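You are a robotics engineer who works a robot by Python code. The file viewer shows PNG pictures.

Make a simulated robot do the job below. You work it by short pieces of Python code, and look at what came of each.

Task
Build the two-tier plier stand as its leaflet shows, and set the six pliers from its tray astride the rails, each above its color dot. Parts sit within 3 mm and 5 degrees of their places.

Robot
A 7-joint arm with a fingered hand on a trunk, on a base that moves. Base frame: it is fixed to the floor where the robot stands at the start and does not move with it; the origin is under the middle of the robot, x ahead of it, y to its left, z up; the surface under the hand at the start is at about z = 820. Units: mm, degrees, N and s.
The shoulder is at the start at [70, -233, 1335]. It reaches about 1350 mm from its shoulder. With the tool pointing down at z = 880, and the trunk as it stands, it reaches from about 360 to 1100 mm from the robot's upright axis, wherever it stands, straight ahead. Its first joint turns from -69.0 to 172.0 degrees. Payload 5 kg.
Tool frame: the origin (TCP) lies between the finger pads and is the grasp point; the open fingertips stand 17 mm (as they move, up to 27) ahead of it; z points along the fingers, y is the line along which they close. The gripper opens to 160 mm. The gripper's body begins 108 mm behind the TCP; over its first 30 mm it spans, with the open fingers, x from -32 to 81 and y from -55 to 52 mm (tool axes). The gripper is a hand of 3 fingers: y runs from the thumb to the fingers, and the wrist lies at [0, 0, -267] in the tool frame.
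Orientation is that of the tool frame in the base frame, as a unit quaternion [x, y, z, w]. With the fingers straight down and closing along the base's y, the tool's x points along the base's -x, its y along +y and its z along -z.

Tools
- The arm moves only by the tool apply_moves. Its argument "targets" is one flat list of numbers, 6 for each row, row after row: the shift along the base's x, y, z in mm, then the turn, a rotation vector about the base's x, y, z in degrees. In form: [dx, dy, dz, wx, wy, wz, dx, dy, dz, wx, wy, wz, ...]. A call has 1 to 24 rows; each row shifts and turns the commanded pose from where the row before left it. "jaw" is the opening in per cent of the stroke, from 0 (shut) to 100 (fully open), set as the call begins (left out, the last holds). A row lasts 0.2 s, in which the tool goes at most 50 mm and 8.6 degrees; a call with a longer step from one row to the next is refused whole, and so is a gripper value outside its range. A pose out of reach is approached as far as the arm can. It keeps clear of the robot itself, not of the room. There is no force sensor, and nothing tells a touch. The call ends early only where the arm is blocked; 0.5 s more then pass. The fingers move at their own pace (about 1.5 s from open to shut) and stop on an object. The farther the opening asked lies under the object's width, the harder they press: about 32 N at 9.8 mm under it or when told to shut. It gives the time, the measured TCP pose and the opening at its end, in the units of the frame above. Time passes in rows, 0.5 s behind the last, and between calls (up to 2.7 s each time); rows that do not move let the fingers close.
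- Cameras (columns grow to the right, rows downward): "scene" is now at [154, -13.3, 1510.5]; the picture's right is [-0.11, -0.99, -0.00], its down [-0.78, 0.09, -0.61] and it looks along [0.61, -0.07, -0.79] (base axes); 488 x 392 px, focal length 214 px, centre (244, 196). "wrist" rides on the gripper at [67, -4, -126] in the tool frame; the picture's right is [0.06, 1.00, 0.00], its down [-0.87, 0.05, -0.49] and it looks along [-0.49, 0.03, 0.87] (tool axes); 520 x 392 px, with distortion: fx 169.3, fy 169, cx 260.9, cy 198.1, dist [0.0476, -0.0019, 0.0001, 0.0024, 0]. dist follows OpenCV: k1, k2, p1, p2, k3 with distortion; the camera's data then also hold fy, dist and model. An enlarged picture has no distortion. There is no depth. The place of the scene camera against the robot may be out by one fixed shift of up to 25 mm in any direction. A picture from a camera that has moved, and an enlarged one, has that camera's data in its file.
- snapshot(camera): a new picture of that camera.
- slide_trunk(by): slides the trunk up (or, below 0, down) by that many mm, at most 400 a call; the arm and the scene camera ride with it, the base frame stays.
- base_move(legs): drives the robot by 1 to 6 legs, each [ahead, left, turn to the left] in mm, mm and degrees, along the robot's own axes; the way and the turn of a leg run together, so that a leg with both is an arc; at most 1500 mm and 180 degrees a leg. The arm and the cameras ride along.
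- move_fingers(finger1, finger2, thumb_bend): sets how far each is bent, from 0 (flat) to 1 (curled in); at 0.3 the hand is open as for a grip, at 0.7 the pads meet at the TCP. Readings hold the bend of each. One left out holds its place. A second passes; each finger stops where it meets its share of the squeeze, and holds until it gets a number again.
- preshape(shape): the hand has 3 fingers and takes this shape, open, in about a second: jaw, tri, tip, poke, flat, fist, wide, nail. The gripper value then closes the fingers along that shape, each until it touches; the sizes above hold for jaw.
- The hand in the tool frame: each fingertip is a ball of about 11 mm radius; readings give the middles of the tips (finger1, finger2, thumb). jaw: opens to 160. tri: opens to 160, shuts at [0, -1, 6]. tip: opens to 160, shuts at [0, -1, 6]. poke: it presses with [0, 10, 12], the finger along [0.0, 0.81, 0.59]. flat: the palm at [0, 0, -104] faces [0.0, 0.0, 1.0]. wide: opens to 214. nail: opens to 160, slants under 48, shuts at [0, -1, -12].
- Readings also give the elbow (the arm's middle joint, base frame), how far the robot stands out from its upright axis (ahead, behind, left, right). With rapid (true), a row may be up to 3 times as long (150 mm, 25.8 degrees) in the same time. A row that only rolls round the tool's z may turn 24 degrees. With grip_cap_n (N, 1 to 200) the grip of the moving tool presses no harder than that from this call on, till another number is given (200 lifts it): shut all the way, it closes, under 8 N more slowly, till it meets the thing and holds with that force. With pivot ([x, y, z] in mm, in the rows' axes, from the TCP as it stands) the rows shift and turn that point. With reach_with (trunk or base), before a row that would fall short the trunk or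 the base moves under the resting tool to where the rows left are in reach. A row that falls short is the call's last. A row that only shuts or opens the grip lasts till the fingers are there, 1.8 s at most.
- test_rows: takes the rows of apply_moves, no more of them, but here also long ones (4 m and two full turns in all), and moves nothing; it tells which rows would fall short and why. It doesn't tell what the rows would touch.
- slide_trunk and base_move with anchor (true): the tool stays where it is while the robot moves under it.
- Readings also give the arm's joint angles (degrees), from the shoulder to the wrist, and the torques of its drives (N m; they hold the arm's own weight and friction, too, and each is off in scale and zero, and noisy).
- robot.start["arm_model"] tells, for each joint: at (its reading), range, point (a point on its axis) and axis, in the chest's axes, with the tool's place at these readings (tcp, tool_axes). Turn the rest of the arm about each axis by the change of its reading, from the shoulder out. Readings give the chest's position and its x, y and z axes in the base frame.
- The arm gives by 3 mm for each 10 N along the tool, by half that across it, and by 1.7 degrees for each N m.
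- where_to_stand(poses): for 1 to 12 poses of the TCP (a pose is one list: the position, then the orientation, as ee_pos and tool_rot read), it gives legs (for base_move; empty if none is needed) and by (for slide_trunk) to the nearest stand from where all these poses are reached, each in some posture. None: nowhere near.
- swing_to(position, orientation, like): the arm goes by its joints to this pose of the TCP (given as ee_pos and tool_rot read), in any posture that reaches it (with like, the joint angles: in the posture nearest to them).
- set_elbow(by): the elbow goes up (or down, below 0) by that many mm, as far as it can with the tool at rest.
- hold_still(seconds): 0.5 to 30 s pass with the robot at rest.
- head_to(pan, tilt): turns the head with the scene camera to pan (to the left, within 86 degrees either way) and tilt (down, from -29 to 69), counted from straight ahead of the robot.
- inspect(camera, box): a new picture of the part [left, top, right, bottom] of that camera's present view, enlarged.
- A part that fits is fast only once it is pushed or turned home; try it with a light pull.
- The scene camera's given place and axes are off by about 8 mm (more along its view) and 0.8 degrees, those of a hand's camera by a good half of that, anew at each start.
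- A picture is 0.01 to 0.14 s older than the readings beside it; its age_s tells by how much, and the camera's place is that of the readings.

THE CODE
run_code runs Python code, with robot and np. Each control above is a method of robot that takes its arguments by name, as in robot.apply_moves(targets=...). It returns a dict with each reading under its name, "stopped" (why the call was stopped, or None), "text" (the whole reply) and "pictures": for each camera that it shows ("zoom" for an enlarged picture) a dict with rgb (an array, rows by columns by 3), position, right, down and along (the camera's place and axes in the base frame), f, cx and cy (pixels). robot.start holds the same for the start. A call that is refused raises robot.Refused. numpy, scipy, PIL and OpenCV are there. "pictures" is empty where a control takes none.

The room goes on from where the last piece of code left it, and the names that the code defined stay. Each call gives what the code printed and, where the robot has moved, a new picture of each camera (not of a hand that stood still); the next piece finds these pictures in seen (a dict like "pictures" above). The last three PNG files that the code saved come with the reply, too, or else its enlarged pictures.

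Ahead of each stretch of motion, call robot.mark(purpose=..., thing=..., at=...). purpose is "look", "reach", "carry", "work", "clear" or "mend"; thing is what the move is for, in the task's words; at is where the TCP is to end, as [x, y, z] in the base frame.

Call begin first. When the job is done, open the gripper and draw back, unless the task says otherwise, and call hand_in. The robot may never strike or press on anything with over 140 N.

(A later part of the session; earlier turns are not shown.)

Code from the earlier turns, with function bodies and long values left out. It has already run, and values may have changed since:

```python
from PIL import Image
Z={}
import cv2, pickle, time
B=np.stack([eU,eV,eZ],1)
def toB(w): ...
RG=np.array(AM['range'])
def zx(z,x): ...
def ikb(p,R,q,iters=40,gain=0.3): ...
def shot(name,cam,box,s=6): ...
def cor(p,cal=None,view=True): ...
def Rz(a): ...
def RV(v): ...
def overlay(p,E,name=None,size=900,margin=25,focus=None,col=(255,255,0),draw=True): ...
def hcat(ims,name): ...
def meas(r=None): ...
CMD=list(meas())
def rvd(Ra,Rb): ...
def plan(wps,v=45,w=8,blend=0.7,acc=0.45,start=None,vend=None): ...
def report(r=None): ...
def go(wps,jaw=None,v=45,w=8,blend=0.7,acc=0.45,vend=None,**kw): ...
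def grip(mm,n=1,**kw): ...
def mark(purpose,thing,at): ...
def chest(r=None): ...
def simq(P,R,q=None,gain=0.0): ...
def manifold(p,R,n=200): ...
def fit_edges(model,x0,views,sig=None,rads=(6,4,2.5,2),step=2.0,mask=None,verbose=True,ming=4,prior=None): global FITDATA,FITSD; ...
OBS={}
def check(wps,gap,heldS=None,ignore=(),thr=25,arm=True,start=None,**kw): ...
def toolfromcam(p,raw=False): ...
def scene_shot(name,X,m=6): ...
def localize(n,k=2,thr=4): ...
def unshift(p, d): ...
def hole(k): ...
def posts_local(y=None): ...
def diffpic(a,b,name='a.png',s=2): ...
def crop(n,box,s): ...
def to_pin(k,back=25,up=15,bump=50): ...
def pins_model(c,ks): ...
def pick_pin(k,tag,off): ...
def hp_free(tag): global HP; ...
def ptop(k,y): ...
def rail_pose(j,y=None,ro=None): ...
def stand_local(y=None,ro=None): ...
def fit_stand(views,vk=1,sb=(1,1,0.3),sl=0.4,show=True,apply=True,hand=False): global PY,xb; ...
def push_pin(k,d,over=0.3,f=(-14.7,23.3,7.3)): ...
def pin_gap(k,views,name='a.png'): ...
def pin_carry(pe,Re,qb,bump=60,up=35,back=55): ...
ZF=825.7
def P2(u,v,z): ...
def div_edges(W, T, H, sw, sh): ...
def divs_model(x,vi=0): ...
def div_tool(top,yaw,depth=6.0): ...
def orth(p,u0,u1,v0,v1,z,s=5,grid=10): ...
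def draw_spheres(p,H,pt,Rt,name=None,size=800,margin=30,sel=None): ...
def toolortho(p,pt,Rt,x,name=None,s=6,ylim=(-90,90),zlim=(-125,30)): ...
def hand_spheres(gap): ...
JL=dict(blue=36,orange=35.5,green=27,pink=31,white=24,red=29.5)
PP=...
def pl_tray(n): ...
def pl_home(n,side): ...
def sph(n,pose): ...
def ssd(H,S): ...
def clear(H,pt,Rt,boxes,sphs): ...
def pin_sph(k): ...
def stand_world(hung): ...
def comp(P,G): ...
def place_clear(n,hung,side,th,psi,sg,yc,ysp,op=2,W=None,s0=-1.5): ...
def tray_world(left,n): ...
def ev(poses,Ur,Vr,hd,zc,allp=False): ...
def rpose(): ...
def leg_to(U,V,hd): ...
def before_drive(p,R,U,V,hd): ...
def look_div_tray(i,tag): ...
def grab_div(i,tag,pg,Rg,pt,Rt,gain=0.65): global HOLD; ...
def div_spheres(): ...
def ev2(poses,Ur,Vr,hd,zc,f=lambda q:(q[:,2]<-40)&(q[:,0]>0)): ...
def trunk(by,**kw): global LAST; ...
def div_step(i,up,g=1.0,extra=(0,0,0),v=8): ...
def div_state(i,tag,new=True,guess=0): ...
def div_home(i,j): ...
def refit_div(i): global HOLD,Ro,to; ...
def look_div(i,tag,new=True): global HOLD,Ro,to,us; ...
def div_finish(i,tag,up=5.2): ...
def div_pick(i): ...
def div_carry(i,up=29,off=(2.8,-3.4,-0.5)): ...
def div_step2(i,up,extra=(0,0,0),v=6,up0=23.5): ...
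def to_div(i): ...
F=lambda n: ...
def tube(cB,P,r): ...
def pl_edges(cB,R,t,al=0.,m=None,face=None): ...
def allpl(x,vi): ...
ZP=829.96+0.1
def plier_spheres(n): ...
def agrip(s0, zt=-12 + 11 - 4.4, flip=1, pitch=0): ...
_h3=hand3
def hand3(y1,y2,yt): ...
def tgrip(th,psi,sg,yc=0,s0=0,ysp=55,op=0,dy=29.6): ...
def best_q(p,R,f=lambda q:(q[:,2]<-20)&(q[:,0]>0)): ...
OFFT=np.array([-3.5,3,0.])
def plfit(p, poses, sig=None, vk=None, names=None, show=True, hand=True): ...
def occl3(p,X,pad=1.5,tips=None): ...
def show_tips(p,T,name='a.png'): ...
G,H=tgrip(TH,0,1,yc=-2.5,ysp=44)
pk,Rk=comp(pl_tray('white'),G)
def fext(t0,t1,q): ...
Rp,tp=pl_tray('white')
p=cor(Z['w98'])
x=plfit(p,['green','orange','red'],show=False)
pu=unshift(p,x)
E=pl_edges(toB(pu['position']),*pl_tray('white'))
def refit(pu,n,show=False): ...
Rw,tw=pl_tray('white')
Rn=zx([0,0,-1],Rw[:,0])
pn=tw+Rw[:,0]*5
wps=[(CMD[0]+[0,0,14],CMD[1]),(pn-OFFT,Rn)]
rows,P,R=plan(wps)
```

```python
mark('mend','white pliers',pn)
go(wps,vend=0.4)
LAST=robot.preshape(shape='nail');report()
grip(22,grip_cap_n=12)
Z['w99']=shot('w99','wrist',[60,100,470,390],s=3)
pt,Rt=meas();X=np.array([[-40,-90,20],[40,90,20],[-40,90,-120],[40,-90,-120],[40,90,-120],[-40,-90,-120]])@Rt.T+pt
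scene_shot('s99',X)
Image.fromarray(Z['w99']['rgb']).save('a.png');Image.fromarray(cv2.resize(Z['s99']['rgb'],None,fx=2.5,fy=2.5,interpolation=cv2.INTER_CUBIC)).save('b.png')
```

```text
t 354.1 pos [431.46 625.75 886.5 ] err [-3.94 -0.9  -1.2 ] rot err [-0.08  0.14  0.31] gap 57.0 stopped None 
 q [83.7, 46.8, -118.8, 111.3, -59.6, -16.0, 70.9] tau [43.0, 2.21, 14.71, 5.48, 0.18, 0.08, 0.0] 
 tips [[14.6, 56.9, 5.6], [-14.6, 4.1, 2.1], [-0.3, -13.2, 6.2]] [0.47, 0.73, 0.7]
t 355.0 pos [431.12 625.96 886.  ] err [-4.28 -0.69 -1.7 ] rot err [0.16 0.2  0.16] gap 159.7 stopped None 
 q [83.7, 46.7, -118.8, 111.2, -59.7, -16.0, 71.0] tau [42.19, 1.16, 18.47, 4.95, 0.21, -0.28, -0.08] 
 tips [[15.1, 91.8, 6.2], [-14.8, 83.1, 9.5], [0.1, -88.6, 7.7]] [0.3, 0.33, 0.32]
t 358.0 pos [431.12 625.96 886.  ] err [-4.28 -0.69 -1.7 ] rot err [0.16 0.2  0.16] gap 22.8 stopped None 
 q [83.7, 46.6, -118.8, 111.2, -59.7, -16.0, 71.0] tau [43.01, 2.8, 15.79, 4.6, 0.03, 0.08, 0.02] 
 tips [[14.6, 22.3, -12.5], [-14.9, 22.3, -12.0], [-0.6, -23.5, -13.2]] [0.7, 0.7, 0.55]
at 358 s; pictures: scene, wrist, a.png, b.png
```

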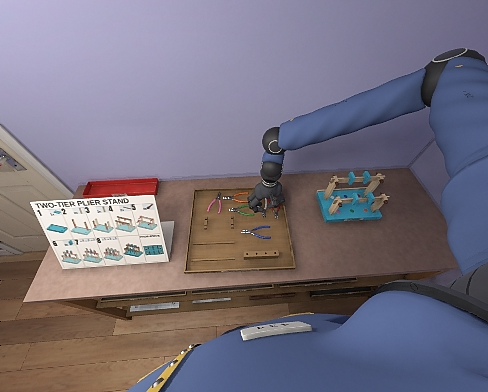

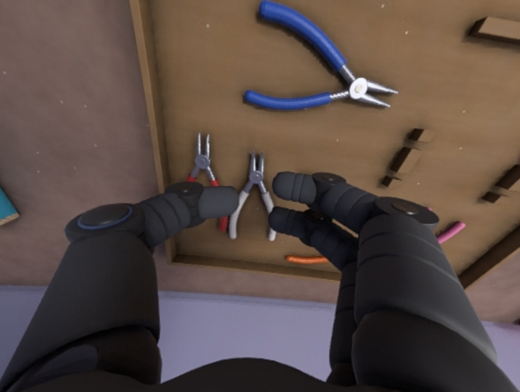

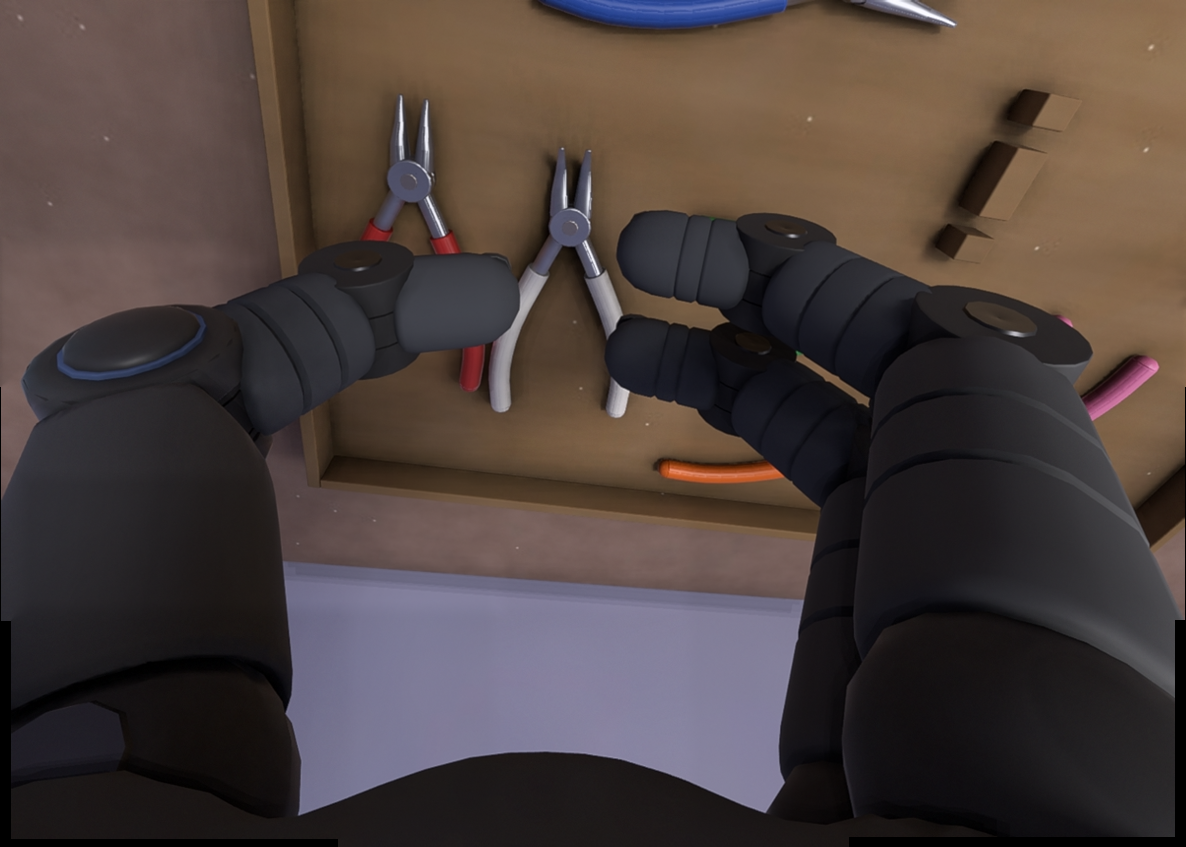

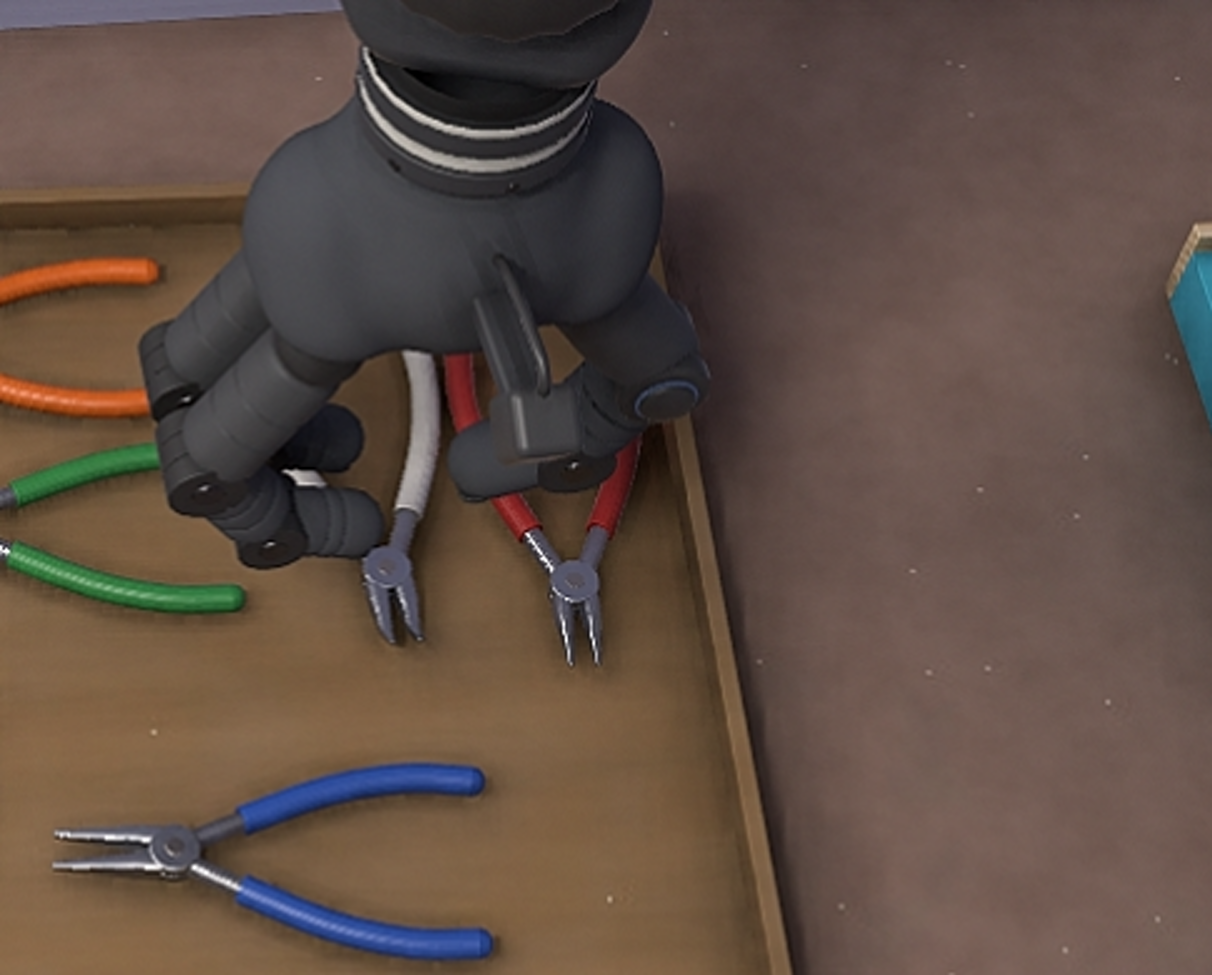

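```python
pw=cor(Z['w99']);psn=localize('s99',k=4,thr=6)
x=plfit(pw,['white','red','blue'],show=False);pwu=unshift(pw,x);pt,Rt=toolfromcam(pwu);print(pt,rvd(Rt,CMD[1]),pt-CMD[0])
def ray(p,uv):
    d=np.array(p['along'])+np.array(p['right'])*(uv[0]-p['cx'])/p['f']+np.array(p['down'])*(uv[1]-p['cy'])/p['f'];d=B.T@d;return toB(p['position']),d/np.linalg.norm(d)
def tri2(a,b):
    A=np.zeros((3,3));y=np.zeros(3)
    for c,d in(a,b): M=np.eye(3)-np.outer(d,d);A+=M;y+=M@c
    X=np.linalg.solve(A,y);return X,np.linalg.norm(np.cross(X-a[0],a[1]))*2
for nm,w_,s_ in(('tDIP',(359,259),(574,467)),('tPIP',(132,343),(666,400)),('f1DIP',(787,229),(270,546)),('f1PIP',(1002,319),(205,490))):
    a=ray(pwu,w_);b=ray(psn,(np.array(s_)+.5)/2.5-.5);X,e=tri2(a,b);print(nm,Rt.T@(X-pt),round(e,1),'ray',Rt.T@a[1])
c,d=ray(pwu,(752,343));c=Rt.T@(c-pt);d=Rt.T@d
for xx in(-3,-2,-1): print('f2DIP',c+d*(xx-c[0])/d[0])
hcat([overlay(pwu,np.zeros((0,4,3)),None,700,focus=np.array([[0,-50,-12],[0,-5,-12],[20,-20,0],[-20,-20,-12]])@Rt.T+pt,margin=10,draw=False)],'a.png')
p6=shot('w99b','wrist',[190,160,330,250],s=6);Image.fromarray(cv2.resize(np.clip(255*(p6['rgb']/255.)**0.6,0,255).astype(np.uint8),None,fx=1.8,fy=1.8,interpolation=cv2.INTER_CUBIC)).save('a.png')
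im=Z['s99']['rgb'][130:250,50:300];Image.fromarray(cv2.resize(np.clip(255*(im/255.)**0.6,0,255).astype(np.uint8),None,fx=6,fy=6,interpolation=cv2.INTER_CUBIC)).save('b.png')
```

```text
localize s99 17 specks [ 1.14  3.27 -0.62] [ 0.   -0.02  0.01] med px 0.08
x [-0.96 -1.93 -1.37  0.16  0.03 -0.07] 
sd [0.52 0.37 0.29 0.12 0.16 0.03] 
 n/med [(310, 0.35)]
[432.83 628.82 887.44] [-0.12  0.12  0.25] [-2.57  2.17 -0.26]
tDIP [ 16.66 -42.7  -26.92] 0.9 ray [-0.42 -0.37  0.83]
tPIP [ 15.85 -65.93 -56.52] 0.6 ray [-0.47 -0.63  0.62]
f1DIP [ 25.32  48.15 -18.54] 1.2 ray [-0.33  0.4   0.86]
f1PIP [ 26.39  68.97 -54.8 ] 1.0 ray [-0.37  0.67  0.65]
f2DIP [ -3.    46.11 -20.61]
f2DIP [ -2.    45.43 -22.08]
f2DIP [ -1.    44.76 -23.56]
at 358 s; pictures: a.png, b.png
```

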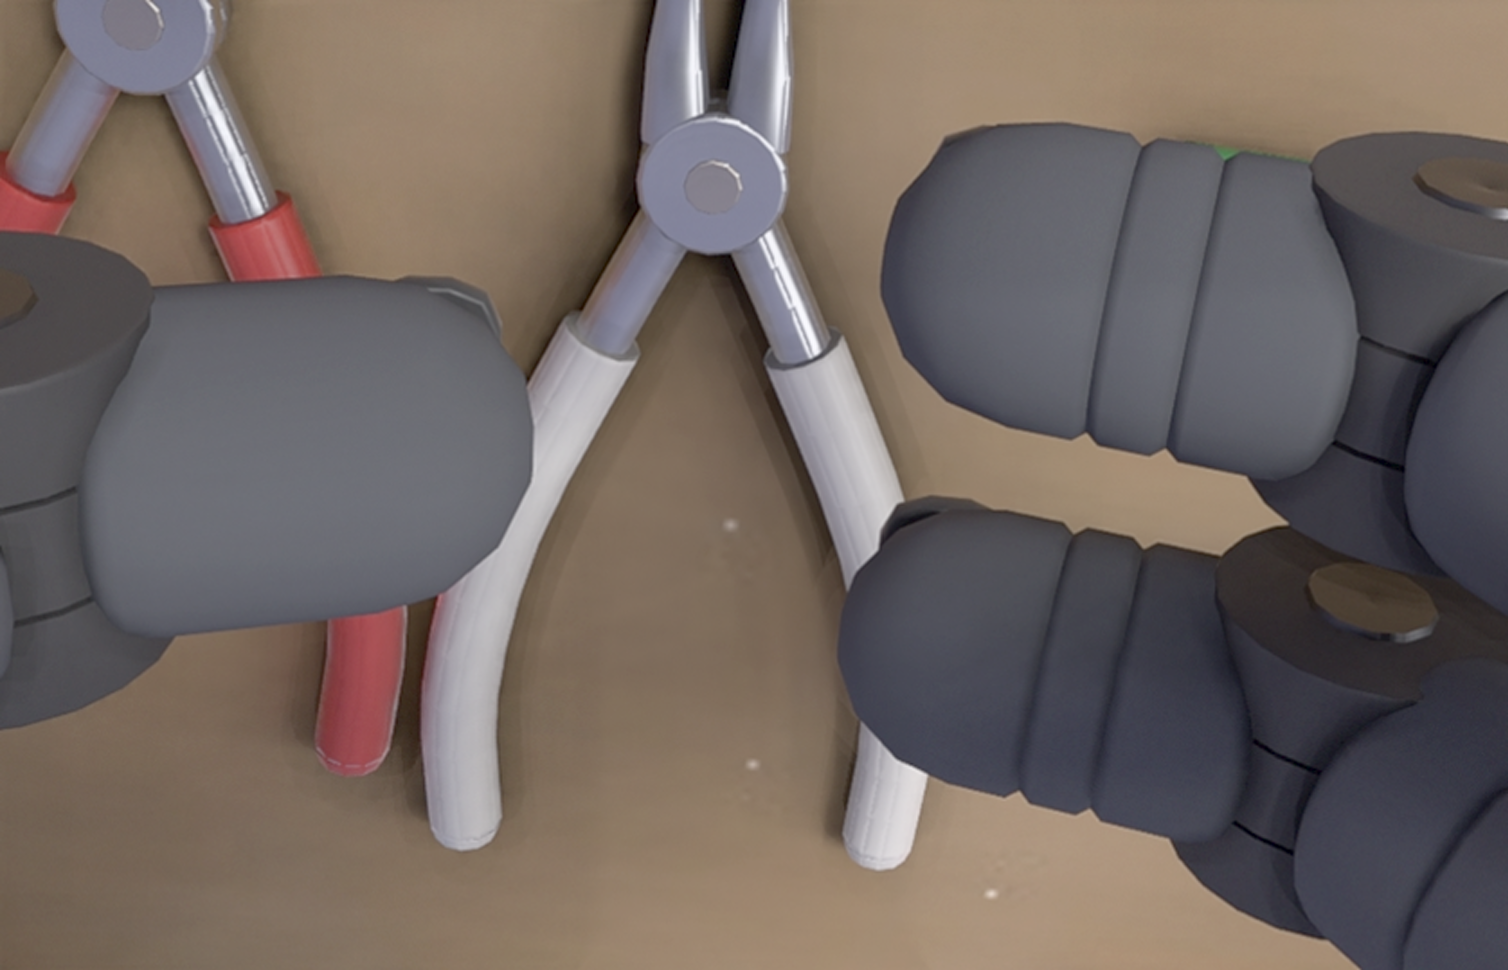

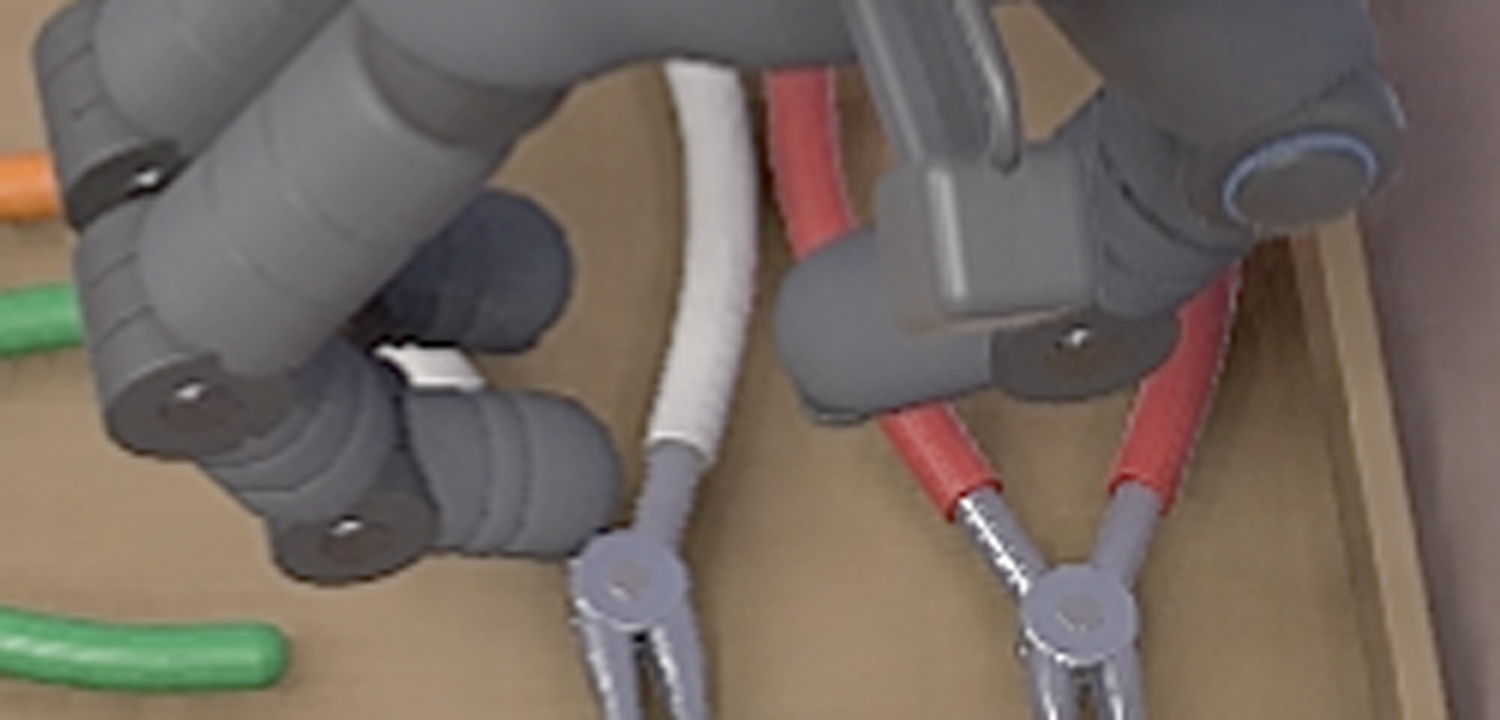

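```python
def handn(gap):
    S=[];d=(gap-22.8)/2
    def link(a,b,ra,rb,tag,n=5):
        for s in np.linspace(0,1,n): S.append((*(np.array(a,float)*(1-s)+np.array(b,float)*s),ra*(1-s)+rb*s,tag))
    for x,tag in((15,1),(-15,2)):
        tip=[x,22.3+d,-12.3];dip=[x,47.3+0.97*d,-19.5-0.15*d];pip=[x,68.5+0.6*d,-55-0.3*d]
        link(tip,dip,10.5,11.7,tag);link(dip,pip,11.7,12.7,tag+10,6);link(pip,[x,35,-112],12.7,13,tag+20,7)
    dip=[0,-43.5-0.92*d,-26-0.1*d];pip=[0,-66-0.6*d,-56.5-0.3*d]
    link([0,-23.5-d,-13.2],dip,11,12.7,3);link(dip,pip,12.7,14.5,13,6);link(pip,[0,-37,-112],14.5,14,23,7)
    H=_h3(20,20,20);return np.r_[S,H[(H[:,4]>=30)&(H[:,4]<40)]]
def t2(th,sg,yc=0,s0=0,z0=0,ysp=57,op=0,dy=31,psi=0):
    # two-point pinch with both ball centres at height z0 of the plier's frame
    yf=dy/2-0.25+yc;yt=dy/2+0.25-yc;F=np.array([-15*sg,yf,5.6]);T=np.array([0,-yt,5.2]);m=(F+T)/2
    ct=(F-T)/np.linalg.norm(F-T);zt=np.array([0,0,1.])-ct*ct[2];zt/=np.linalg.norm(zt);At=np.stack([np.cross(ct,zt),ct,zt],1)
    c=Rz(psi)@[0,sg,0];z=Rz(psi)@[-np.sin(np.radians(th)),0,-np.cos(np.radians(th))];R=np.stack([np.cross(c,z),c,z],1)@At.T
    return (R,np.array([s0,0,z0])-R@m),hand3(*((ysp,yf+op) if sg>0 else (yf+op,ysp)),yt+op)
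def station(V,sr=20,rj=2.4,az=None):
    c,h,Rb=OBS['tR'];u=Rb[:,0];v=Rb[:,1];e=c+u*h[0]+v*(V-c[1]);e[2]=841.3
    inc=np.degrees(np.arcsin((841.3+rj-(819.7+4.5))/(sr+88.5)))
    R=Rz(np.degrees(np.arctan2(-u[1],-u[0])) if az is None else az)@RV([0,-inc,0]);return R,e+R@[-sr,0,rj]
print(JL,station(600))
fq=lambda q:(q[:,2]<20)&(q[:,0]>-20)
for V in(450,550,650,740):
    for sg in(1,-1):
        print(V,sg,[ (th,)+best_q(*comp(station(V),t2(th,sg)[0]),f=fq) for th in(25,40,50)])
```

```text
{'blue': 36, 'orange': 35.5, 'green': 27, 'pink': 31, 'white': 24, 'red': 29.5} (array([[-0.98, -0.01,  0.18],
       [ 0.01, -1.  , -0.  ],
       [ 0.18,  0.  ,  0.98]]), array([552.54, 599.73, 840.07]))
450 1 [(25, 11, [75, 50, -123, 124, -72, -32, -24]), (40, 6, [81, 32, -136, 119, -78, -23, -7]), (50, 3, [81, 21, -142, 115, -80, -14, 0])]
450 -1 [(25, 12, [75, 49, -125, 125, -71, -34, -151]), (40, 5, [81, 31, -137, 120, -78, -24, -133]), (50, 1, [83, 18, -146, 116, -77, -14, -126])]
550 1 [(25, 12, [77, 50, -120, 114, -71, -25, -35]), (40, 6, [83, 34, -134, 110, -77, -18, -20]), (50, 5, [85, 23, -142, 105, -79, -11, -13])]
550 -1 [(25, 10, [81, 49, -126, 115, -68, -26, -161]), (40, 6, [83, 34, -134, 111, -77, -20, -147]), (50, 3, [84, 23, -140, 107, -80, -13, -140])]
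650 1 [(25, 13, [79, 48, -118, 102, -70, -19, -45]), (40, 7, [84, 34, -131, 98, -76, -14, -32]), (50, 4, [85, 24, -139, 93, -80, -9, -26])]
650 -1 [(25, 3, [0, 14, 0, 108, 0, -111, 41]), (40, 8, [85, 33, -133, 100, -75, -16, -159]), (50, 4, [85, 24, -139, 95, -79, -11, -153])]
740 1 [(25, 14, [79, 45, -116, 90, -70, -14, -53]), (40, 8, [84, 32, -129, 85, -76, -11, -43]), (50, 4, [84, 23, -137, 80, -79, -7, -38])]
740 -1 [(25, 5, [9, 15, -1, 97, 1, -109, 38]), (40, 4, [87, 30, -136, 88, -71, -10, -168]), (50, 5, [85, 23, -138, 83, -78, -8, -164])]
at 358 s; pictures: none, as the robot has not moved
```

```python
def astride(V):
    c,h,Rb=OBS['tR'];u=Rb[:,0];v=Rb[:,1];e=c+v*(V-c[1]);e[2]=841.3
    inc=np.degrees(np.arcsin((841.3+3.9-(822.7+4.5))/(88.5-6)))
    R=Rz(np.degrees(np.arctan2(-v[1],-v[0])))@RV([0,-inc,0])@RV([-6.5,0,0]);return R,e+R@[6,0,3.9]
print(astride(640)[0]@np.array([[-88,26,0],[-88,-26,0]]).T+astride(640)[1][:,None])
def nailpose(n,fl,P=None,s0=0):
    R,t=P or pl_tray(n);return t+R[:,0]*s0+[0,0,-4],zx([0,0,-1],fl*R[:,0])
zc=LAST['chest position'][2];r=rpose();print(r,zc)
def table(U,V,hd,zc):
    out=[]
    G=t2(45,1)[0];G2=t2(45,-1)[0]
    po={'st180':comp(station(600),G),'st180m':comp(station(600),G2),'ast':comp(astride(640),G),'astm':comp(astride(640),G2)}
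    for n in('white','red','pink','orange'):
        po[n+'R']=comp(pl_home(n,1),G);po[n+'L']=comp(pl_home(n,-1),G)
    for n in('pink','orange','red'): po['n'+n]=nailpose(n,-1)
    m,q=ev2(po,U,V,hd,zc,fq);return dict(zip(po,m.round().astype(int).tolist()))
for a in[(320,-37.6,14.9,zc),(220,-37.6,14.9,zc),(120,-37.6,14.9,zc),(320,-37.6,35,zc),(220,-37.6,35,zc),(320,-37.6,14.9,zc-120),(220,-37.6,14.9,zc-120),(320,-37.6,0,zc)]: print(a,table(*a))
```

```text
[[557.08 505.44]
 [719.92 721.79]
 [824.32 830.06]]
(array([320.43, -37.85,   0.  ]), np.float64(14.899999999999999)) 1527.3
(320, -37.6, 14.9, 1527.3) {'st180': 6, 'st180m': 6, 'ast': 25, 'astm': 25, 'whiteR': 38, 'whiteL': -1, 'redR': 26, 'redL': 2, 'pinkR': 46, 'pinkL': -1, 'orangeR': 37, 'orangeL': 4, 'npink': 20, 'norange': 21, 'nred': 29}
(220, -37.6, 14.9, 1527.3) {'st180': 6, 'st180m': 6, 'ast': 27, 'astm': 26, 'whiteR': 30, 'whiteL': -1, 'redR': 17, 'redL': 9, 'pinkR': 40, 'pinkL': 1, 'orangeR': 24, 'orangeL': 12, 'npink': 21, 'norange': 22, 'nred': 27}
(120, -37.6, 14.9, 1527.3) {'st180': 6, 'st180m': 6, 'ast': -1, 'astm': 30, 'whiteR': 18, 'whiteL': 7, 'redR': 18, 'redL': 16, 'pinkR': 29, 'pinkL': 9, 'orangeR': 21, 'orangeL': 17, 'npink': 21, 'norange': 23, 'nred': 30}
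(320, -37.6, 35, 1527.3) {'st180': 5, 'st180m': 5, 'ast': 1, 'astm': 20, 'whiteR': 41, 'whiteL': -1, 'redR': 46, 'redL': -1, 'pinkR': 42, 'pinkL': -1, 'orangeR': 40, 'orangeL': -1, 'npink': 22, 'norange': 24, 'nred': 31}
(220, -37.6, 35, 1527.3) {'st180': 6, 'st180m': 6, 'ast': -1, 'astm': 23, 'whiteR': 44, 'whiteL': -1, 'redR': 20, 'redL': 17, 'pinkR': 45, 'pinkL': -1, 'orangeR': 11, 'orangeL': 19, 'npink': 24, 'norange': 26, 'nred': 32}
(320, -37.6, 14.9, 1407.3) {'st180': 5, 'st180m': 5, 'ast': 14, 'astm': 15, 'whiteR': 24, 'whiteL': -1, 'redR': 9, 'redL': -1, 'pinkR': 44, 'pinkL': -1, 'orangeR': 45, 'orangeL': -1, 'npink': 18, 'norange': 18, 'nred': 21}
(220, -37.6, 14.9, 1407.3) {'st180': 4, 'st180m': 4, 'ast': 6, 'astm': 16, 'whiteR': 13, 'whiteL': -1, 'redR': 3, 'redL': -1, 'pinkR': 46, 'pinkL': -1, 'orangeR': 43, 'orangeL': -1, 'npink': 18, 'norange': 18, 'nred': 18}
(320, -37.6, 0, 1527.3) {'st180': 6, 'st180m': 6, 'ast': 30, 'astm': 30, 'whiteR': 35, 'whiteL': 2, 'redR': 26, 'redL': 4, 'pinkR': 38, 'pinkL': 1, 'orangeR': 31, 'orangeL': 2, 'npink': 19, 'norange': 20, 'nred': 26}
at 358 s; pictures: none, as the robot has not moved
```

```python
order=['white','blue','red','pink','green','orange']
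def pc2(n,hung,side,th,sg,ysp,yc=0,psi=0,op=3,s0=0,W=None):
    bx,sp=W or stand_world(hung);G,H=t2(th,sg,yc=yc,ysp=ysp,op=op,s0=s0,psi=psi);pt,Rt=comp(pl_home(n,side),G)
    return min([min(clear(H,pt+[0,0,dz],Rt,bx,sp).items(),key=lambda a:a[1][0]) for dz in(0,12,28,50)],key=lambda a:a[1][0])
for k,n in enumerate(order):
    W=stand_world(order[:k]);print(n)
    for sg,side in((1,1),(-1,1)):
        for ysp in(45,60):
            print('  ',sg,side,ysp,[(th,)+pc2(n,None,side,th,sg,ysp,W=W) for th in(45,55,65,80)])
```

```text
white
   1 1 45 [(45, 'sdiv-11', (2.3, 1)), (55, 'sdiv-11', (2.3, 1)), (65, 'sdiv-11', (2.3, 1)), (80, 'sdiv-11', (2.3, 1))]
   1 1 60 [(45, 'sdiv-1-1', (7.5, 1)), (55, 'srail1', (8.7, 3)), (65, 'srail1', (8.6, 3)), (80, 'srail1', (8.4, 3))]
   -1 1 45 [(45, 'sdiv-11', (2.4, 2)), (55, 'sdiv-11', (2.5, 2)), (65, 'sdiv-11', (2.5, 2)), (80, 'sdiv-11', (2.6, 2))]
   -1 1 60 [(45, 'srail1', (8.0, 1)), (55, 'srail1', (8.0, 1)), (65, 'srail1', (8.1, 1)), (80, 'srail1', (8.2, 1))]
blue
   1 1 45 [(45, 'sdiv11', (2.3, 1)), (55, 'sdiv11', (2.3, 1)), (65, 'sdiv11', (2.3, 1)), (80, 'sdiv11', (2.3, 1))]
   1 1 60 [(45, 'sdiv1-1', (7.4, 1)), (55, 'srail1', (8.7, 3)), (65, 'srail1', (8.6, 3)), (80, 'srail1', (8.4, 3))]
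   -1 1 45 [(45, 'sdiv11', (2.4, 2)), (55, 'sdiv11', (2.5, 2)), (65, 'sdiv11', (2.5, 2)), (80, 'sdiv11', (2.6, 2))]
   -1 1 60 [(45, 'srail1', (8.0, 1)), (55, 'srail1', (8.0, 1)), (65, 'srail1', (8.1, 1)), (80, 'srail1', (8.2, 1))]
red
   1 1 45 [(45, 'spin3', (-7.8, 1)), (55, 'spin3', (-9.5, 1)), (65, 'spin3', (-9.6, 1)), (80, 'spin3', (-2.5, 1))]
   1 1 60 [(45, 'spin3', (3.3, 1)), (55, 'spin3', (4.1, 1)), (65, 'spin3', (4.7, 1)), (80, 'srail1', (8.4, 3))]
   -1 1 45 [(45, 'spin3', (-5.2, 2)), (55, 'spin3', (-7.3, 2)), (65, 'spin3', (-7.5, 2)), (80, 'spin3', (0.7, 2))]
   -1 1 60 [(45, 'spin3', (5.2, 2)), (55, 'spin3', (6.1, 2)), (65, 'spin3', (6.8, 2)), (80, 'srail1', (8.3, 1))]
pink
   1 1 45 [(45, 'sdiv-11', (-1.3, 13)), (55, 'sdiv-1-1', (2.3, 1)), (65, 'sdiv-1-1', (2.3, 1)), (80, 'sdiv-1-1', (2.3, 1))]
   1 1 60 [(45, 'sdiv-11', (-1.3, 13)), (55, 'sdiv-11', (3.5, 13)), (65, 'srail-1', (8.5, 3)), (80, 'srail-1', (8.3, 3))]
   -1 1 45 [(45, 'blue', (-2.3, 12)), (55, 'blue', (1.4, 12)), (65, 'sdiv-11', (1.4, 11)), (80, 'sdiv-11', (1.7, 11))]
   -1 1 60 [(45, 'blue', (-5.9, 12)), (55, 'blue', (-3.2, 12)), (65, 'blue', (0.1, 12)), (80, 'sdiv-11', (1.7, 11))]
green
   1 1 45 [(45, 'sdiv11', (-1.2, 13)), (55, 'sdiv1-1', (2.3, 1)), (65, 'sdiv1-1', (2.3, 1)), (80, 'sdiv1-1', (2.3, 1))]
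   1 1 60 [(45, 'sdiv11', (-1.2, 13)), (55, 'sdiv11', (3.8, 13)), (65, 'srail-1', (8.5, 3)), (80, 'srail-1', (8.3, 3))]
   -1 1 45 [(45, 'red', (-2.3, 12)), (55, 'red', (1.4, 12)), (65, 'sdiv11', (1.4, 11)), (80, 'sdiv11', (1.7, 11))]
   -1 1 60 [(45, 'red', (-6.0, 12)), (55, 'red', (-3.2, 12)), (65, 'red', (0.1, 12)), (80, 'sdiv11', (1.7, 11))]
orange
   1 1 45 [(45, 'spin1', (-7.6, 1)), (55, 'spin1', (-9.3, 1)), (65, 'spin1', (-9.4, 1)), (80, 'spin1', (-2.2, 1))]
   1 1 60 [(45, 'spin1', (3.5, 1)), (55, 'spin1', (4.4, 1)), (65, 'spin1', (4.9, 1)), (80, 'srail-1', (8.3, 3))]
   -1 1 45 [(45, 'spin1', (-5.4, 2)), (55, 'spin1', (-7.5, 2)), (65, 'spin1', (-7.6, 2)), (80, 'spin1', (0.7, 2))]
   -1 1 60 [(45, 'spin3', (-5.0, 11)), (55, 'spin3', (-4.8, 11)), (65, 'spin3', (-1.8, 11)), (80, 'spin3', (1.5, 2))]
at 358 s; pictures: none, as the robot has not moved
```

```python
def ngrip(fl,s0=0,yaw=0,lat=0):
    # nail grip in the plier's frame: nails on the floor at tool z=-0.5
    R=Rz(yaw)@zx([0,0,-1],[fl,0,0]);return R,np.array([s0,lat,-(ZP-ZF)+(-0.5)])
def ncontact(n,G):
    pt,Rt=comp((np.eye(3),np.zeros(3)),G);S=plier_spheres(n);out=[]
    for x,sg,z,r in((15,1,-12.3,10.5),(-15,1,-12.3,10.5),(0,-1,-13.2,11)):
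        ys=np.arange(45,0,-0.25);X=np.c_[np.full(len(ys),x),sg*ys,np.full(len(ys),z)]@Rt.T+pt
        d=(np.linalg.norm(X[:,None]-S[None,:,:3],axis=2)-S[:,3]-r).min(1);out.append(float(ys[np.argmax(d<0)]))
    return out
for fl in(1,-1):
    for s0 in(0,5,10):
        print(fl,s0,[(yw,ncontact('red',ngrip(fl,s0,yw))) for yw in(-12,-6,0,6,12)])
for k,n in enumerate(['white','red','blue','green','orange','pink']):
    left=['white','red','blue','green','orange','pink'][k:];bx,sp=tray_world(left,n)
    for fl in(1,-1):
        o=[]
        for s0,yw in((0,-10*fl),(6,-5*fl),(0,10*fl),(6,5*fl)):
            pt,Rt=comp(pl_tray(n),ngrip(fl,s0,yw));o.append(list(clear(handn(26),pt,Rt,bx,sp).items())[0])
        print(n,fl,best_q(*comp(pl_tray(n),ngrip(fl)),f=fq),o)
```

```text
1 0 [(-12, [12.0, 29.25, 16.0]), (-6, [13.5, 25.5, 16.0]), (0, [14.75, 22.5, 16.0]), (6, [16.25, 19.5, 16.0]), (12, [18.0, 16.25, 16.0])]
1 5 [(-12, [11.75, 26.25, 15.5]), (-6, [13.0, 21.75, 15.5]), (0, [14.5, 18.25, 15.5]), (6, [16.0, 15.5, 15.75]), (12, [17.75, 13.75, 16.25])]
1 10 [(-12, [11.5, 21.25, 15.25]), (-6, [12.75, 18.25, 15.0]), (0, [14.25, 15.75, 15.25]), (6, [15.75, 14.0, 15.25]), (12, [17.5, 13.0, 15.75])]
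-1 0 [(-12, [16.25, 18.0, 16.0]), (-6, [19.5, 16.25, 16.0]), (0, [22.5, 14.75, 16.0]), (6, [25.5, 13.5, 16.0]), (12, [29.25, 12.0, 16.0])]
-1 5 [(-12, [13.75, 17.75, 16.25]), (-6, [15.5, 16.0, 15.75]), (0, [18.25, 14.5, 15.5]), (6, [21.75, 13.0, 15.5]), (12, [26.25, 11.75, 15.5])]
-1 10 [(-12, [13.0, 17.5, 15.75]), (-6, [14.0, 15.75, 15.25]), (0, [15.75, 14.25, 15.25]), (6, [18.25, 12.75, 15.0]), (12, [21.25, 11.5, 15.25])]
white 1 (21, [69, 47, -105, 104, -63, -20, 63]) [('green', (-0.7, 1)), ('green', (4.8, 1)), ('green', (0.7, 2)), ('green', (0.0, 2))]
white -1 (27, [77, 45, -117, 104, -56, -17, -114]) [('red', (-2.2, 1)), ('red', (-1.8, 1)), ('red', (-2.3, 1)), ('red', (-1.6, 1))]
red 1 (22, [67, 53, -104, 105, -62, -21, 64]) [('tR', (-7.9, 3)), ('tR', (-8.2, 3)), ('tR', (-8.0, 3)), ('tR', (-8.2, 3))]
red -1 (28, [76, 51, -117, 106, -55, -18, -113]) [('tR', (-11.9, 2)), ('tR', (-11.4, 2)), ('tR', (-11.9, 1)), ('tR', (-11.6, 1))]
blue 1 (6, [-6, 0, -5, 114, 0, -108, 25]) [('green', (23.2, 11)), ('green', (24.9, 11)), ('green', (23.0, 12)), ('green', (23.5, 12))]
blue -1 (24, [74, 39, -117, 112, -59, -24, -1]) [('block', (26.3, 12)), ('block', (27.5, 12)), ('block', (26.0, 11)), ('bar1', (26.1, 2))]
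green 1 (8, [60, 35, -88, 94, -76, -25, 164]) [('hold2', (-7.1, 3)), ('hold2', (-7.1, 3)), ('hold2', (-2.8, 3)), ('hold2', (-7.2, 3))]
green -1 (26, [79, 31, -118, 96, -57, -13, -7]) [('hold2', (-11.3, 2)), ('hold2', (-9.1, 2)), ('hold2', (-4.7, 1)), ('hold2', (-6.2, 1))]
orange 1 (11, [64, 31, -91, 83, -73, -20, 155]) [('tB', (-8.8, 1)), ('tB', (-8.8, 1)), ('tB', (-8.8, 2)), ('tB', (-8.8, 2))]
orange -1 (21, [74, 29, -108, 85, -63, -11, -19]) [('tB', (-1.8, 3)), ('tB', (-2.1, 3)), ('tB', (-1.7, 3)), ('tB', (-2.0, 3))]
pink 1 (21, [75, 23, -110, 80, -63, -9, -93]) [('tB', (12.3, 3)), ('tB', (10.3, 3)), ('tB', (17.9, 1)), ('tB', (14.3, 1))]
pink -1 (20, [74, 24, -108, 80, -64, -10, 86]) [('tB', (11.6, 2)), ('tB', (1.8, 2)), ('tB', (-3.3, 2)), ('tB', (-5.4, 2))]
at 358 s; pictures: none, as the robot has not moved
```

```python
def fam(p,R,seeds=None):
    r=rpose();c,Rc=chest();S=np.array(seeds if seeds is not None else [[80,35,-130,105,-70,-15,j] for j in(-150,-90,-30,30,90,150)]+[[30,50,-100,115,60,-55,j] for j in(-100,0,100)]+[[80,80,-105,90,-50,30,j] for j in(-100,0,120)],float)
    q,ok,m,_=ikb(np.tile(Rc.T@(p-c),(len(S),1)),np.tile(Rc.T@R,(len(S),1,1)),S,iters=40,gain=0.5);m=np.where(ok,m,-1);i=m.argmax();return int(m[i]),q[i].round().astype(int).tolist()
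Wg=stand_world(order[:4]);Wr=stand_world(order[:2])
for psi in(-14,0,14,22):
    for th in(45,55):
        print('psi',psi,'th',th,'green',pc2('green',None,1,th,1,62,psi=psi,W=Wg),pc2('green',None,1,th,1,62,psi=psi,yc=-3,W=Wg),'red',pc2('red',None,1,th,1,62,psi=psi,W=Wr))
        for az in(180,-170,-160):
            P=station(700,sr=20,az=az);G,H=t2(th,1,psi=psi,op=5);pt,Rt=comp(P,G)
            print('     az',az,fam(pt,Rt),clear(H,pt,Rt,{k:OBS[k] for k in('tR','bench')},{}))
```

```text
psi -14 th 45 green ('sdiv11', (-11.2, 13)) ('sdiv11', (-10.7, 13)) red ('srail1', (6.2, 3))
     az 180 (1, [89, 22, -146, 84, -69, 8, -27]) {'tR': (1.4, 3), 'bench': (3.1, 43)}
     az -170 (1, [90, 22, -146, 87, -69, 1, -32]) {'tR': (-2.4, 3), 'bench': (3.1, 43)}
     az -160 (1, [90, 22, -146, 91, -69, -5, -38]) {'tR': (-5.9, 3), 'bench': (3.1, 43)}
psi -14 th 55 green ('sdiv11', (-9.8, 23)) ('sdiv11', (-9.6, 23)) red ('srail1', (6.1, 3))
     az 180 (1, [83, 19, -140, 76, -83, 7, -30]) {'tR': (-3.2, 13), 'bench': (3.7, 43)}
     az -170 (1, [83, 19, -140, 80, -83, -1, -33]) {'tR': (-6.1, 3), 'bench': (3.7, 43)}
     az -160 (1, [83, 20, -139, 84, -83, -9, -37]) {'tR': (-8.7, 3), 'bench': (3.7, 43)}
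psi 0 th 45 green ('sdiv11', (-1.2, 13)) ('sdiv11', (-0.3, 13)) red ('spin3', (5.1, 1))
     az 180 (1, [90, 23, -146, 91, -69, -4, -31]) {'tR': (-2.5, 3), 'bench': (4.1, 43)}
     az -170 (1, [90, 23, -146, 94, -69, -11, -37]) {'tR': (-5.2, 3), 'bench': (4.1, 43)}
     az -160 (3, [20, 39, -49, 100, 36, -111, 152]) {'tR': (-7.9, 3), 'bench': (4.1, 43)}
psi 0 th 55 green ('sdiv11', (3.8, 13)) ('sdiv11', (4.2, 13)) red ('spin3', (5.9, 1))
     az 180 (1, [84, 20, -139, 84, -83, -7, -31]) {'tR': (-5.3, 3), 'bench': (4.7, 43)}
     az -170 (1, [83, 21, -139, 88, -83, -15, -35]) {'tR': (-7.3, 3), 'bench': (4.7, 43)}
     az -160 (1, [83, 22, -139, 92, -83, -23, -39]) {'tR': (-9.7, 3), 'bench': (4.7, 43)}
psi 14 th 45 green ('srail-1', (6.6, 2)) ('srail-1', (6.6, 2)) red ('spin3', (-4.0, 1))
     az 180 (1, [21, 39, -52, 100, 40, -113, 158]) {'tR': (-5.3, 3), 'bench': (5.1, 43)}
     az -170 (6, [21, 41, -54, 102, 43, -108, 149]) {'tR': (-6.8, 3), 'bench': (5.1, 43)}
     az -160 (12, [19, 43, -55, 105, 47, -103, 138]) {'tR': (-9.9, 3), 'bench': (5.1, 43)}
psi 14 th 55 green ('srail-1', (6.6, 2)) ('srail-1', (6.6, 2)) red ('spin3', (-1.2, 1))
     az 180 (1, [84, 21, -139, 91, -83, -20, -33]) {'tR': (-7.2, 3), 'bench': (5.7, 43)}
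     az -170 (3, [11, 29, -26, 100, -38, -112, -155]) {'tR': (-8.6, 3), 'bench': (5.7, 43)}
     az -160 (7, [10, 31, -25, 103, -51, -107, -150]) {'tR': (-11.0, 3), 'bench': (5.7, 43)}
psi 22 th 45 green ('sdiv1-1', (1.6, 1)) ('sdiv1-1', (3.8, 1)) red ('spin3', (-11.0, 1))
     az 180 (6, [22, 42, -57, 103, 45, -109, 151]) {'tR': (-6.1, 3), 'bench': (5.6, 42)}
     az -170 (11, [21, 43, -58, 105, 49, -103, 141]) {'tR': (-8.6, 3), 'bench': (5.6, 42)}
     az -160 (18, [16, 43, -54, 107, 52, -96, 128]) {'tR': (-9.4, 3), 'bench': (5.6, 42)}
psi 22 th 55 green ('sdiv1-1', (3.9, 1)) ('srail-1', (5.2, 2)) red ('spin3', (-6.4, 1))
     az 180 (2, [11, 30, -28, 101, -34, -112, -154]) {'tR': (-8.0, 3), 'bench': (6.3, 43)}
     az -170 (7, [10, 32, -27, 103, -48, -108, -149]) {'tR': (-9.4, 3), 'bench': (6.3, 43)}
     az -160 (13, [11, 35, -30, 105, -59, -101, -143]) {'tR': (-10.5, 3), 'bench': (6.3, 43)}
at 358 s; pictures: none, as the robot has not moved
```

```python
for V in(515,620,700):
    for th in(45,55):
        for psi in(0,14):
            pt,Rt=comp(astride(V),t2(th,1,psi=psi)[0]);M=manifold(pt,Rt,300);m=np.minimum(M[:,:7]-RG[:,0],RG[:,1]-M[:,:7]).min(1)
            k=M[:,6]<0
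            print(V,th,psi,'neg',(int(m[k].max()),M[k][m[k].argmax(),:7].round()) if k.any() else None,'pos',(int(m[~k].max()),M[~k][m[~k].argmax(),:7].round()) if (~k).any() else None)
W=stand_world(order[:4]);W2=stand_world(order[:5])
for th in(50,60):
    for psi in(-20,-10,0,10,20):
        print(th,psi,[(ys,pc2('green',None,1,th,-1,ys,psi=psi,W=W),pc2('orange',None,1,th,-1,ys,psi=psi,W=W2)) for ys in(45,55)])
```

```text
515 45 0 neg None pos (14, array([-30.,   4.,  13., 130., -22., -67.,  99.]))
515 45 14 neg None pos (16, array([-25.,   0.,  27., 128., -61., -57., 113.]))
515 55 0 neg None pos (16, array([  36.,   62., -114.,  128.,   66.,  -62.,  124.]))
515 55 14 neg None pos (16, array([  40.,   69., -118.,  127.,   48.,  -47.,  133.]))
620 45 0 neg (12, array([  77.,   61., -134.,  122.,  -11.,  -56., -160.])) pos (22, array([-18.,  19.,   7., 122., -36., -68., 126.]))
620 45 14 neg (1, array([  72.,  -22.,  124.,  118.,   76.,  -66., -125.])) pos (24, array([-17.,  16.,  16., 119., -56., -56., 125.]))
620 55 0 neg None pos (21, array([ 25.,  66., -83., 122.,  23., -61., 149.]))
620 55 14 neg None pos (23, array([-22.,   7.,  19., 120., -38., -48., 102.]))
700 45 0 neg (13, array([  81.,   58., -133.,  115.,  -17.,  -49., -155.])) pos (30, array([ -9.,  25.,   3., 114., -43., -66., 137.]))
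700 45 14 neg (7, array([  86.,  -11.,  139.,  112.,   55.,  -54., -121.])) pos (30, array([ -9.,  25.,   9., 112., -54., -53., 132.]))
700 55 0 neg (1, array([  83.,   54., -146.,  116.,    8.,  -59., -165.])) pos (28, array([-15.,  14.,   5., 116.,  -8., -59.,  97.]))
700 55 14 neg (1, array([  73.,  -22.,  125.,  112.,   59.,  -74., -108.])) pos (30, array([-14.,  11.,  18., 114., -40., -50., 104.]))
50 -20 [(45, ('sdiv1-1', (-8.4, 2)), ('spin1', (-11.9, 2))), (55, ('red', (-5.3, 12)), ('spin3', (-10.5, 11)))]
50 -10 [(45, ('red', (-2.9, 12)), ('spin1', (-10.4, 2))), (55, ('red', (-5.1, 12)), ('spin3', (-8.8, 11)))]
50 0 [(45, ('red', (-0.6, 12)), ('spin3', (-5.3, 11))), (55, ('red', (-3.1, 12)), ('spin3', (-5.3, 11)))]
50 10 [(45, ('red', (2.6, 12)), ('spin1', (-3.9, 2))), (55, ('red', (-0.4, 12)), ('spin3', (-2.7, 2)))]
50 20 [(45, ('srail-1', (6.2, 3)), ('spin1', (0.3, 2))), (55, ('red', (3.1, 12)), ('spin3', (-5.4, 2)))]
60 -20 [(45, ('sdiv11', (-7.9, 11)), ('spin3', (-12.9, 11))), (55, ('sdiv11', (-7.9, 11)), ('spin3', (-12.9, 11)))]
60 -10 [(45, ('sdiv11', (-4.1, 11)), ('spin3', (-11.7, 11))), (55, ('sdiv11', (-4.1, 11)), ('spin3', (-11.7, 11)))]
60 0 [(45, ('sdiv11', (1.5, 11)), ('spin1', (-8.6, 2))), (55, ('red', (0.4, 12)), ('spin3', (-3.5, 11)))]
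60 10 [(45, ('sdiv1-1', (5.6, 2)), ('spin1', (-4.0, 2))), (55, ('red', (3.8, 2)), ('spin3', (-0.5, 2)))]
60 20 [(45, ('srail-1', (6.1, 3)), ('spin1', (1.5, 2))), (55, ('srail-1', (6.1, 3)), ('spin3', (-1.7, 2)))]
at 358 s; pictures: none, as the robot has not moved
```

```python
def nsearch(n,fl,left,top=6,s0s=(-4,0,3,6,9,12),yaws=np.arange(-20,21,4),m=3.5):
    bx,sp=tray_world(left,n);out=[]
    for s0 in s0s:
        for yw in yaws:
            G=ngrip(fl,s0,yw);c=ncontact(n,G);yf=max(c[:2]);lat=(yf-c[2])/2   # shift along tool y to centre the opening
            G=(G[0],G[1]+G[0][:,1]*lat);gap=yf+c[2]+2*m-23
            cl=list(clear(handn(gap),*comp(pl_tray(n),G),bx,sp).items())[0]
            out.append((cl[1][0],s0,int(yw),round(abs(c[0]-c[1]),1),round(gap,1),round(lat,1),cl[0],cl[1][1]))
    out=[o for o in out if o[3]<=6];out.sort(key=lambda a:-a[0]+0.3*a[3]);return out[:top]
seq=['white','red','blue','green','orange','pink']
for k,n in enumerate(seq):
    for fl in(1,-1):
        if n=='blue': continue
        print(n,fl,nsearch(n,fl,seq[k:],3))
for V in(505,520):
  for th in(45,50,55):
    G,H=t2(th,-1,op=6);pt,Rt=comp(astride(V),G);bx,sp=tray_world(seq,'white');bx['floor']=OBS['trayfloor'];bx['bench']=OBS['bench']
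    print(V,th,best_q(pt,Rt),list(clear(H,pt,Rt,bx,sp).items())[:5],best_q(*comp(pl_home('white',1),G)))
```

```text
white 1 [(4.7, 9, -8, 5.0, 18.5, 2.2, 'green', 2), (4.3, 6, -4, 3.8, 18.8, 2.1, 'green', 2), (3.9, -4, 8, 3.2, 21.8, 2.4, 'green', 2)]
white -1 [(0.6, 12, -4, 1.8, 15.5, 0.8, 'red', 1), (-0.1, 12, 0, 0.0, 15.2, 0.1, 'red', 1), (0.6, 12, -8, 3.0, 16.2, 0.9, 'red', 1)]
red 1 [(-5.9, 12, 4, 0.2, 14.0, 0.0, 'tR', 3), (-6.0, 9, 4, 0.8, 14.5, 0.0, 'tR', 3), (-6.1, 6, 4, 0.5, 15.5, 0.2, 'tR', 3)]
red -1 [(-10.8, 3, -8, 0.8, 17.0, 0.2, 'tR', 1), (-10.9, 6, -4, 0.5, 15.5, 0.2, 'tR', 1), (-11.0, 12, -4, 0.2, 14.0, 0.0, 'tR', 1)]
green 1 [(-0.8, -4, 12, 0.5, 20.8, 1.1, 'orange', 2), (-0.7, -4, 16, 3.0, 23.2, 1.4, 'orange', 2), (-1.2, 0, 12, 3.5, 19.8, 1.9, 'hold2', 3)]
green -1 [(-4.8, 9, 0, 0.2, 15.8, 0.6, 'hold2', 1), (-4.6, 12, 4, 1.0, 15.5, 0.8, 'hold2', 1), (-5.3, 3, -4, 0.2, 17.5, 0.8, 'hold2', 2)]
orange 1 [(-5.6, 12, 4, 0.5, 14.5, 0.0, 'tB', 2), (-5.5, 12, 0, 1.5, 14.8, 0.4, 'tB', 1), (-5.9, 9, 4, 1.0, 14.5, 0.2, 'tB', 2)]
orange -1 [(1.0, 9, -4, 1.0, 14.5, 0.2, 'tB', 3), (0.8, 12, -4, 0.5, 14.5, 0.0, 'tB', 3), (1.2, 0, -12, 2.0, 18.2, 1.1, 'tB', 3)]
pink 1 [(22.7, -4, 8, 4.0, 21.8, 2.4, 'tB', 1), (20.7, -4, 12, 1.0, 20.8, 1.1, 'tB', 1), (20.5, 0, 4, 4.8, 20.5, 2.2, 'tB', 1)]
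pink -1 [(1.6, -4, -8, 4.0, 21.8, 2.4, 'tB', 2), (1.0, 3, 0, 5.2, 19.8, 2.1, 'tB', 2), (1.2, 6, 4, 6.0, 18.8, 2.1, 'tB', 2)]
505 45 (14, [36, 71, -101, 130, 14, -62, 35]) [('bench', (7.5, 43)), ('tR', (8.7, 3)), ('floor', (10.2, 41)), ('blue', (45.0, 1)), ('block', (56.3, 11))] (35, [51, 85, -79, 86, -47, 42, 136])
505 50 (14, [34, 68, -107, 129, 40, -61, 15]) [('bench', (7.7, 43)), ('tR', (8.7, 3)), ('floor', (10.8, 41)), ('blue', (45.1, 1)), ('block', (53.0, 11))] (34, [67, 86, -95, 89, -48, 37, 138])
505 55 (15, [24, 65, -100, 128, 59, -58, -4]) [('bench', (7.9, 43)), ('tR', (8.7, 3)), ('floor', (11.5, 41)), ('blue', (45.2, 1)), ('block', (49.3, 11))] (33, [70, 86, -96, 91, -51, 31, 139])
520 45 (14, [37, 71, -99, 129, 9, -61, 39]) [('bench', (7.5, 43)), ('tR', (8.7, 3)), ('floor', (10.2, 41)), ('blue', (45.8, 1)), ('red', (46.4, 42))] (35, [51, 85, -79, 86, -47, 42, 136])
520 50 (15, [34, 69, -104, 129, 34, -61, 19]) [('bench', (7.7, 43)), ('tR', (8.7, 3)), ('floor', (10.8, 41)), ('blue', (45.6, 1)), ('red', (50.3, 42))] (34, [67, 86, -95, 89, -48, 37, 138])
520 55 (16, [25, 66, -100, 128, 54, -59, 0]) [('bench', (7.9, 43)), ('tR', (8.7, 3)), ('floor', (11.5, 41)), ('blue', (45.3, 1)), ('red', (54.4, 42))] (33, [70, 86, -96, 91, -51, 31, 139])
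at 358 s; pictures: none, as the robot has not moved
```

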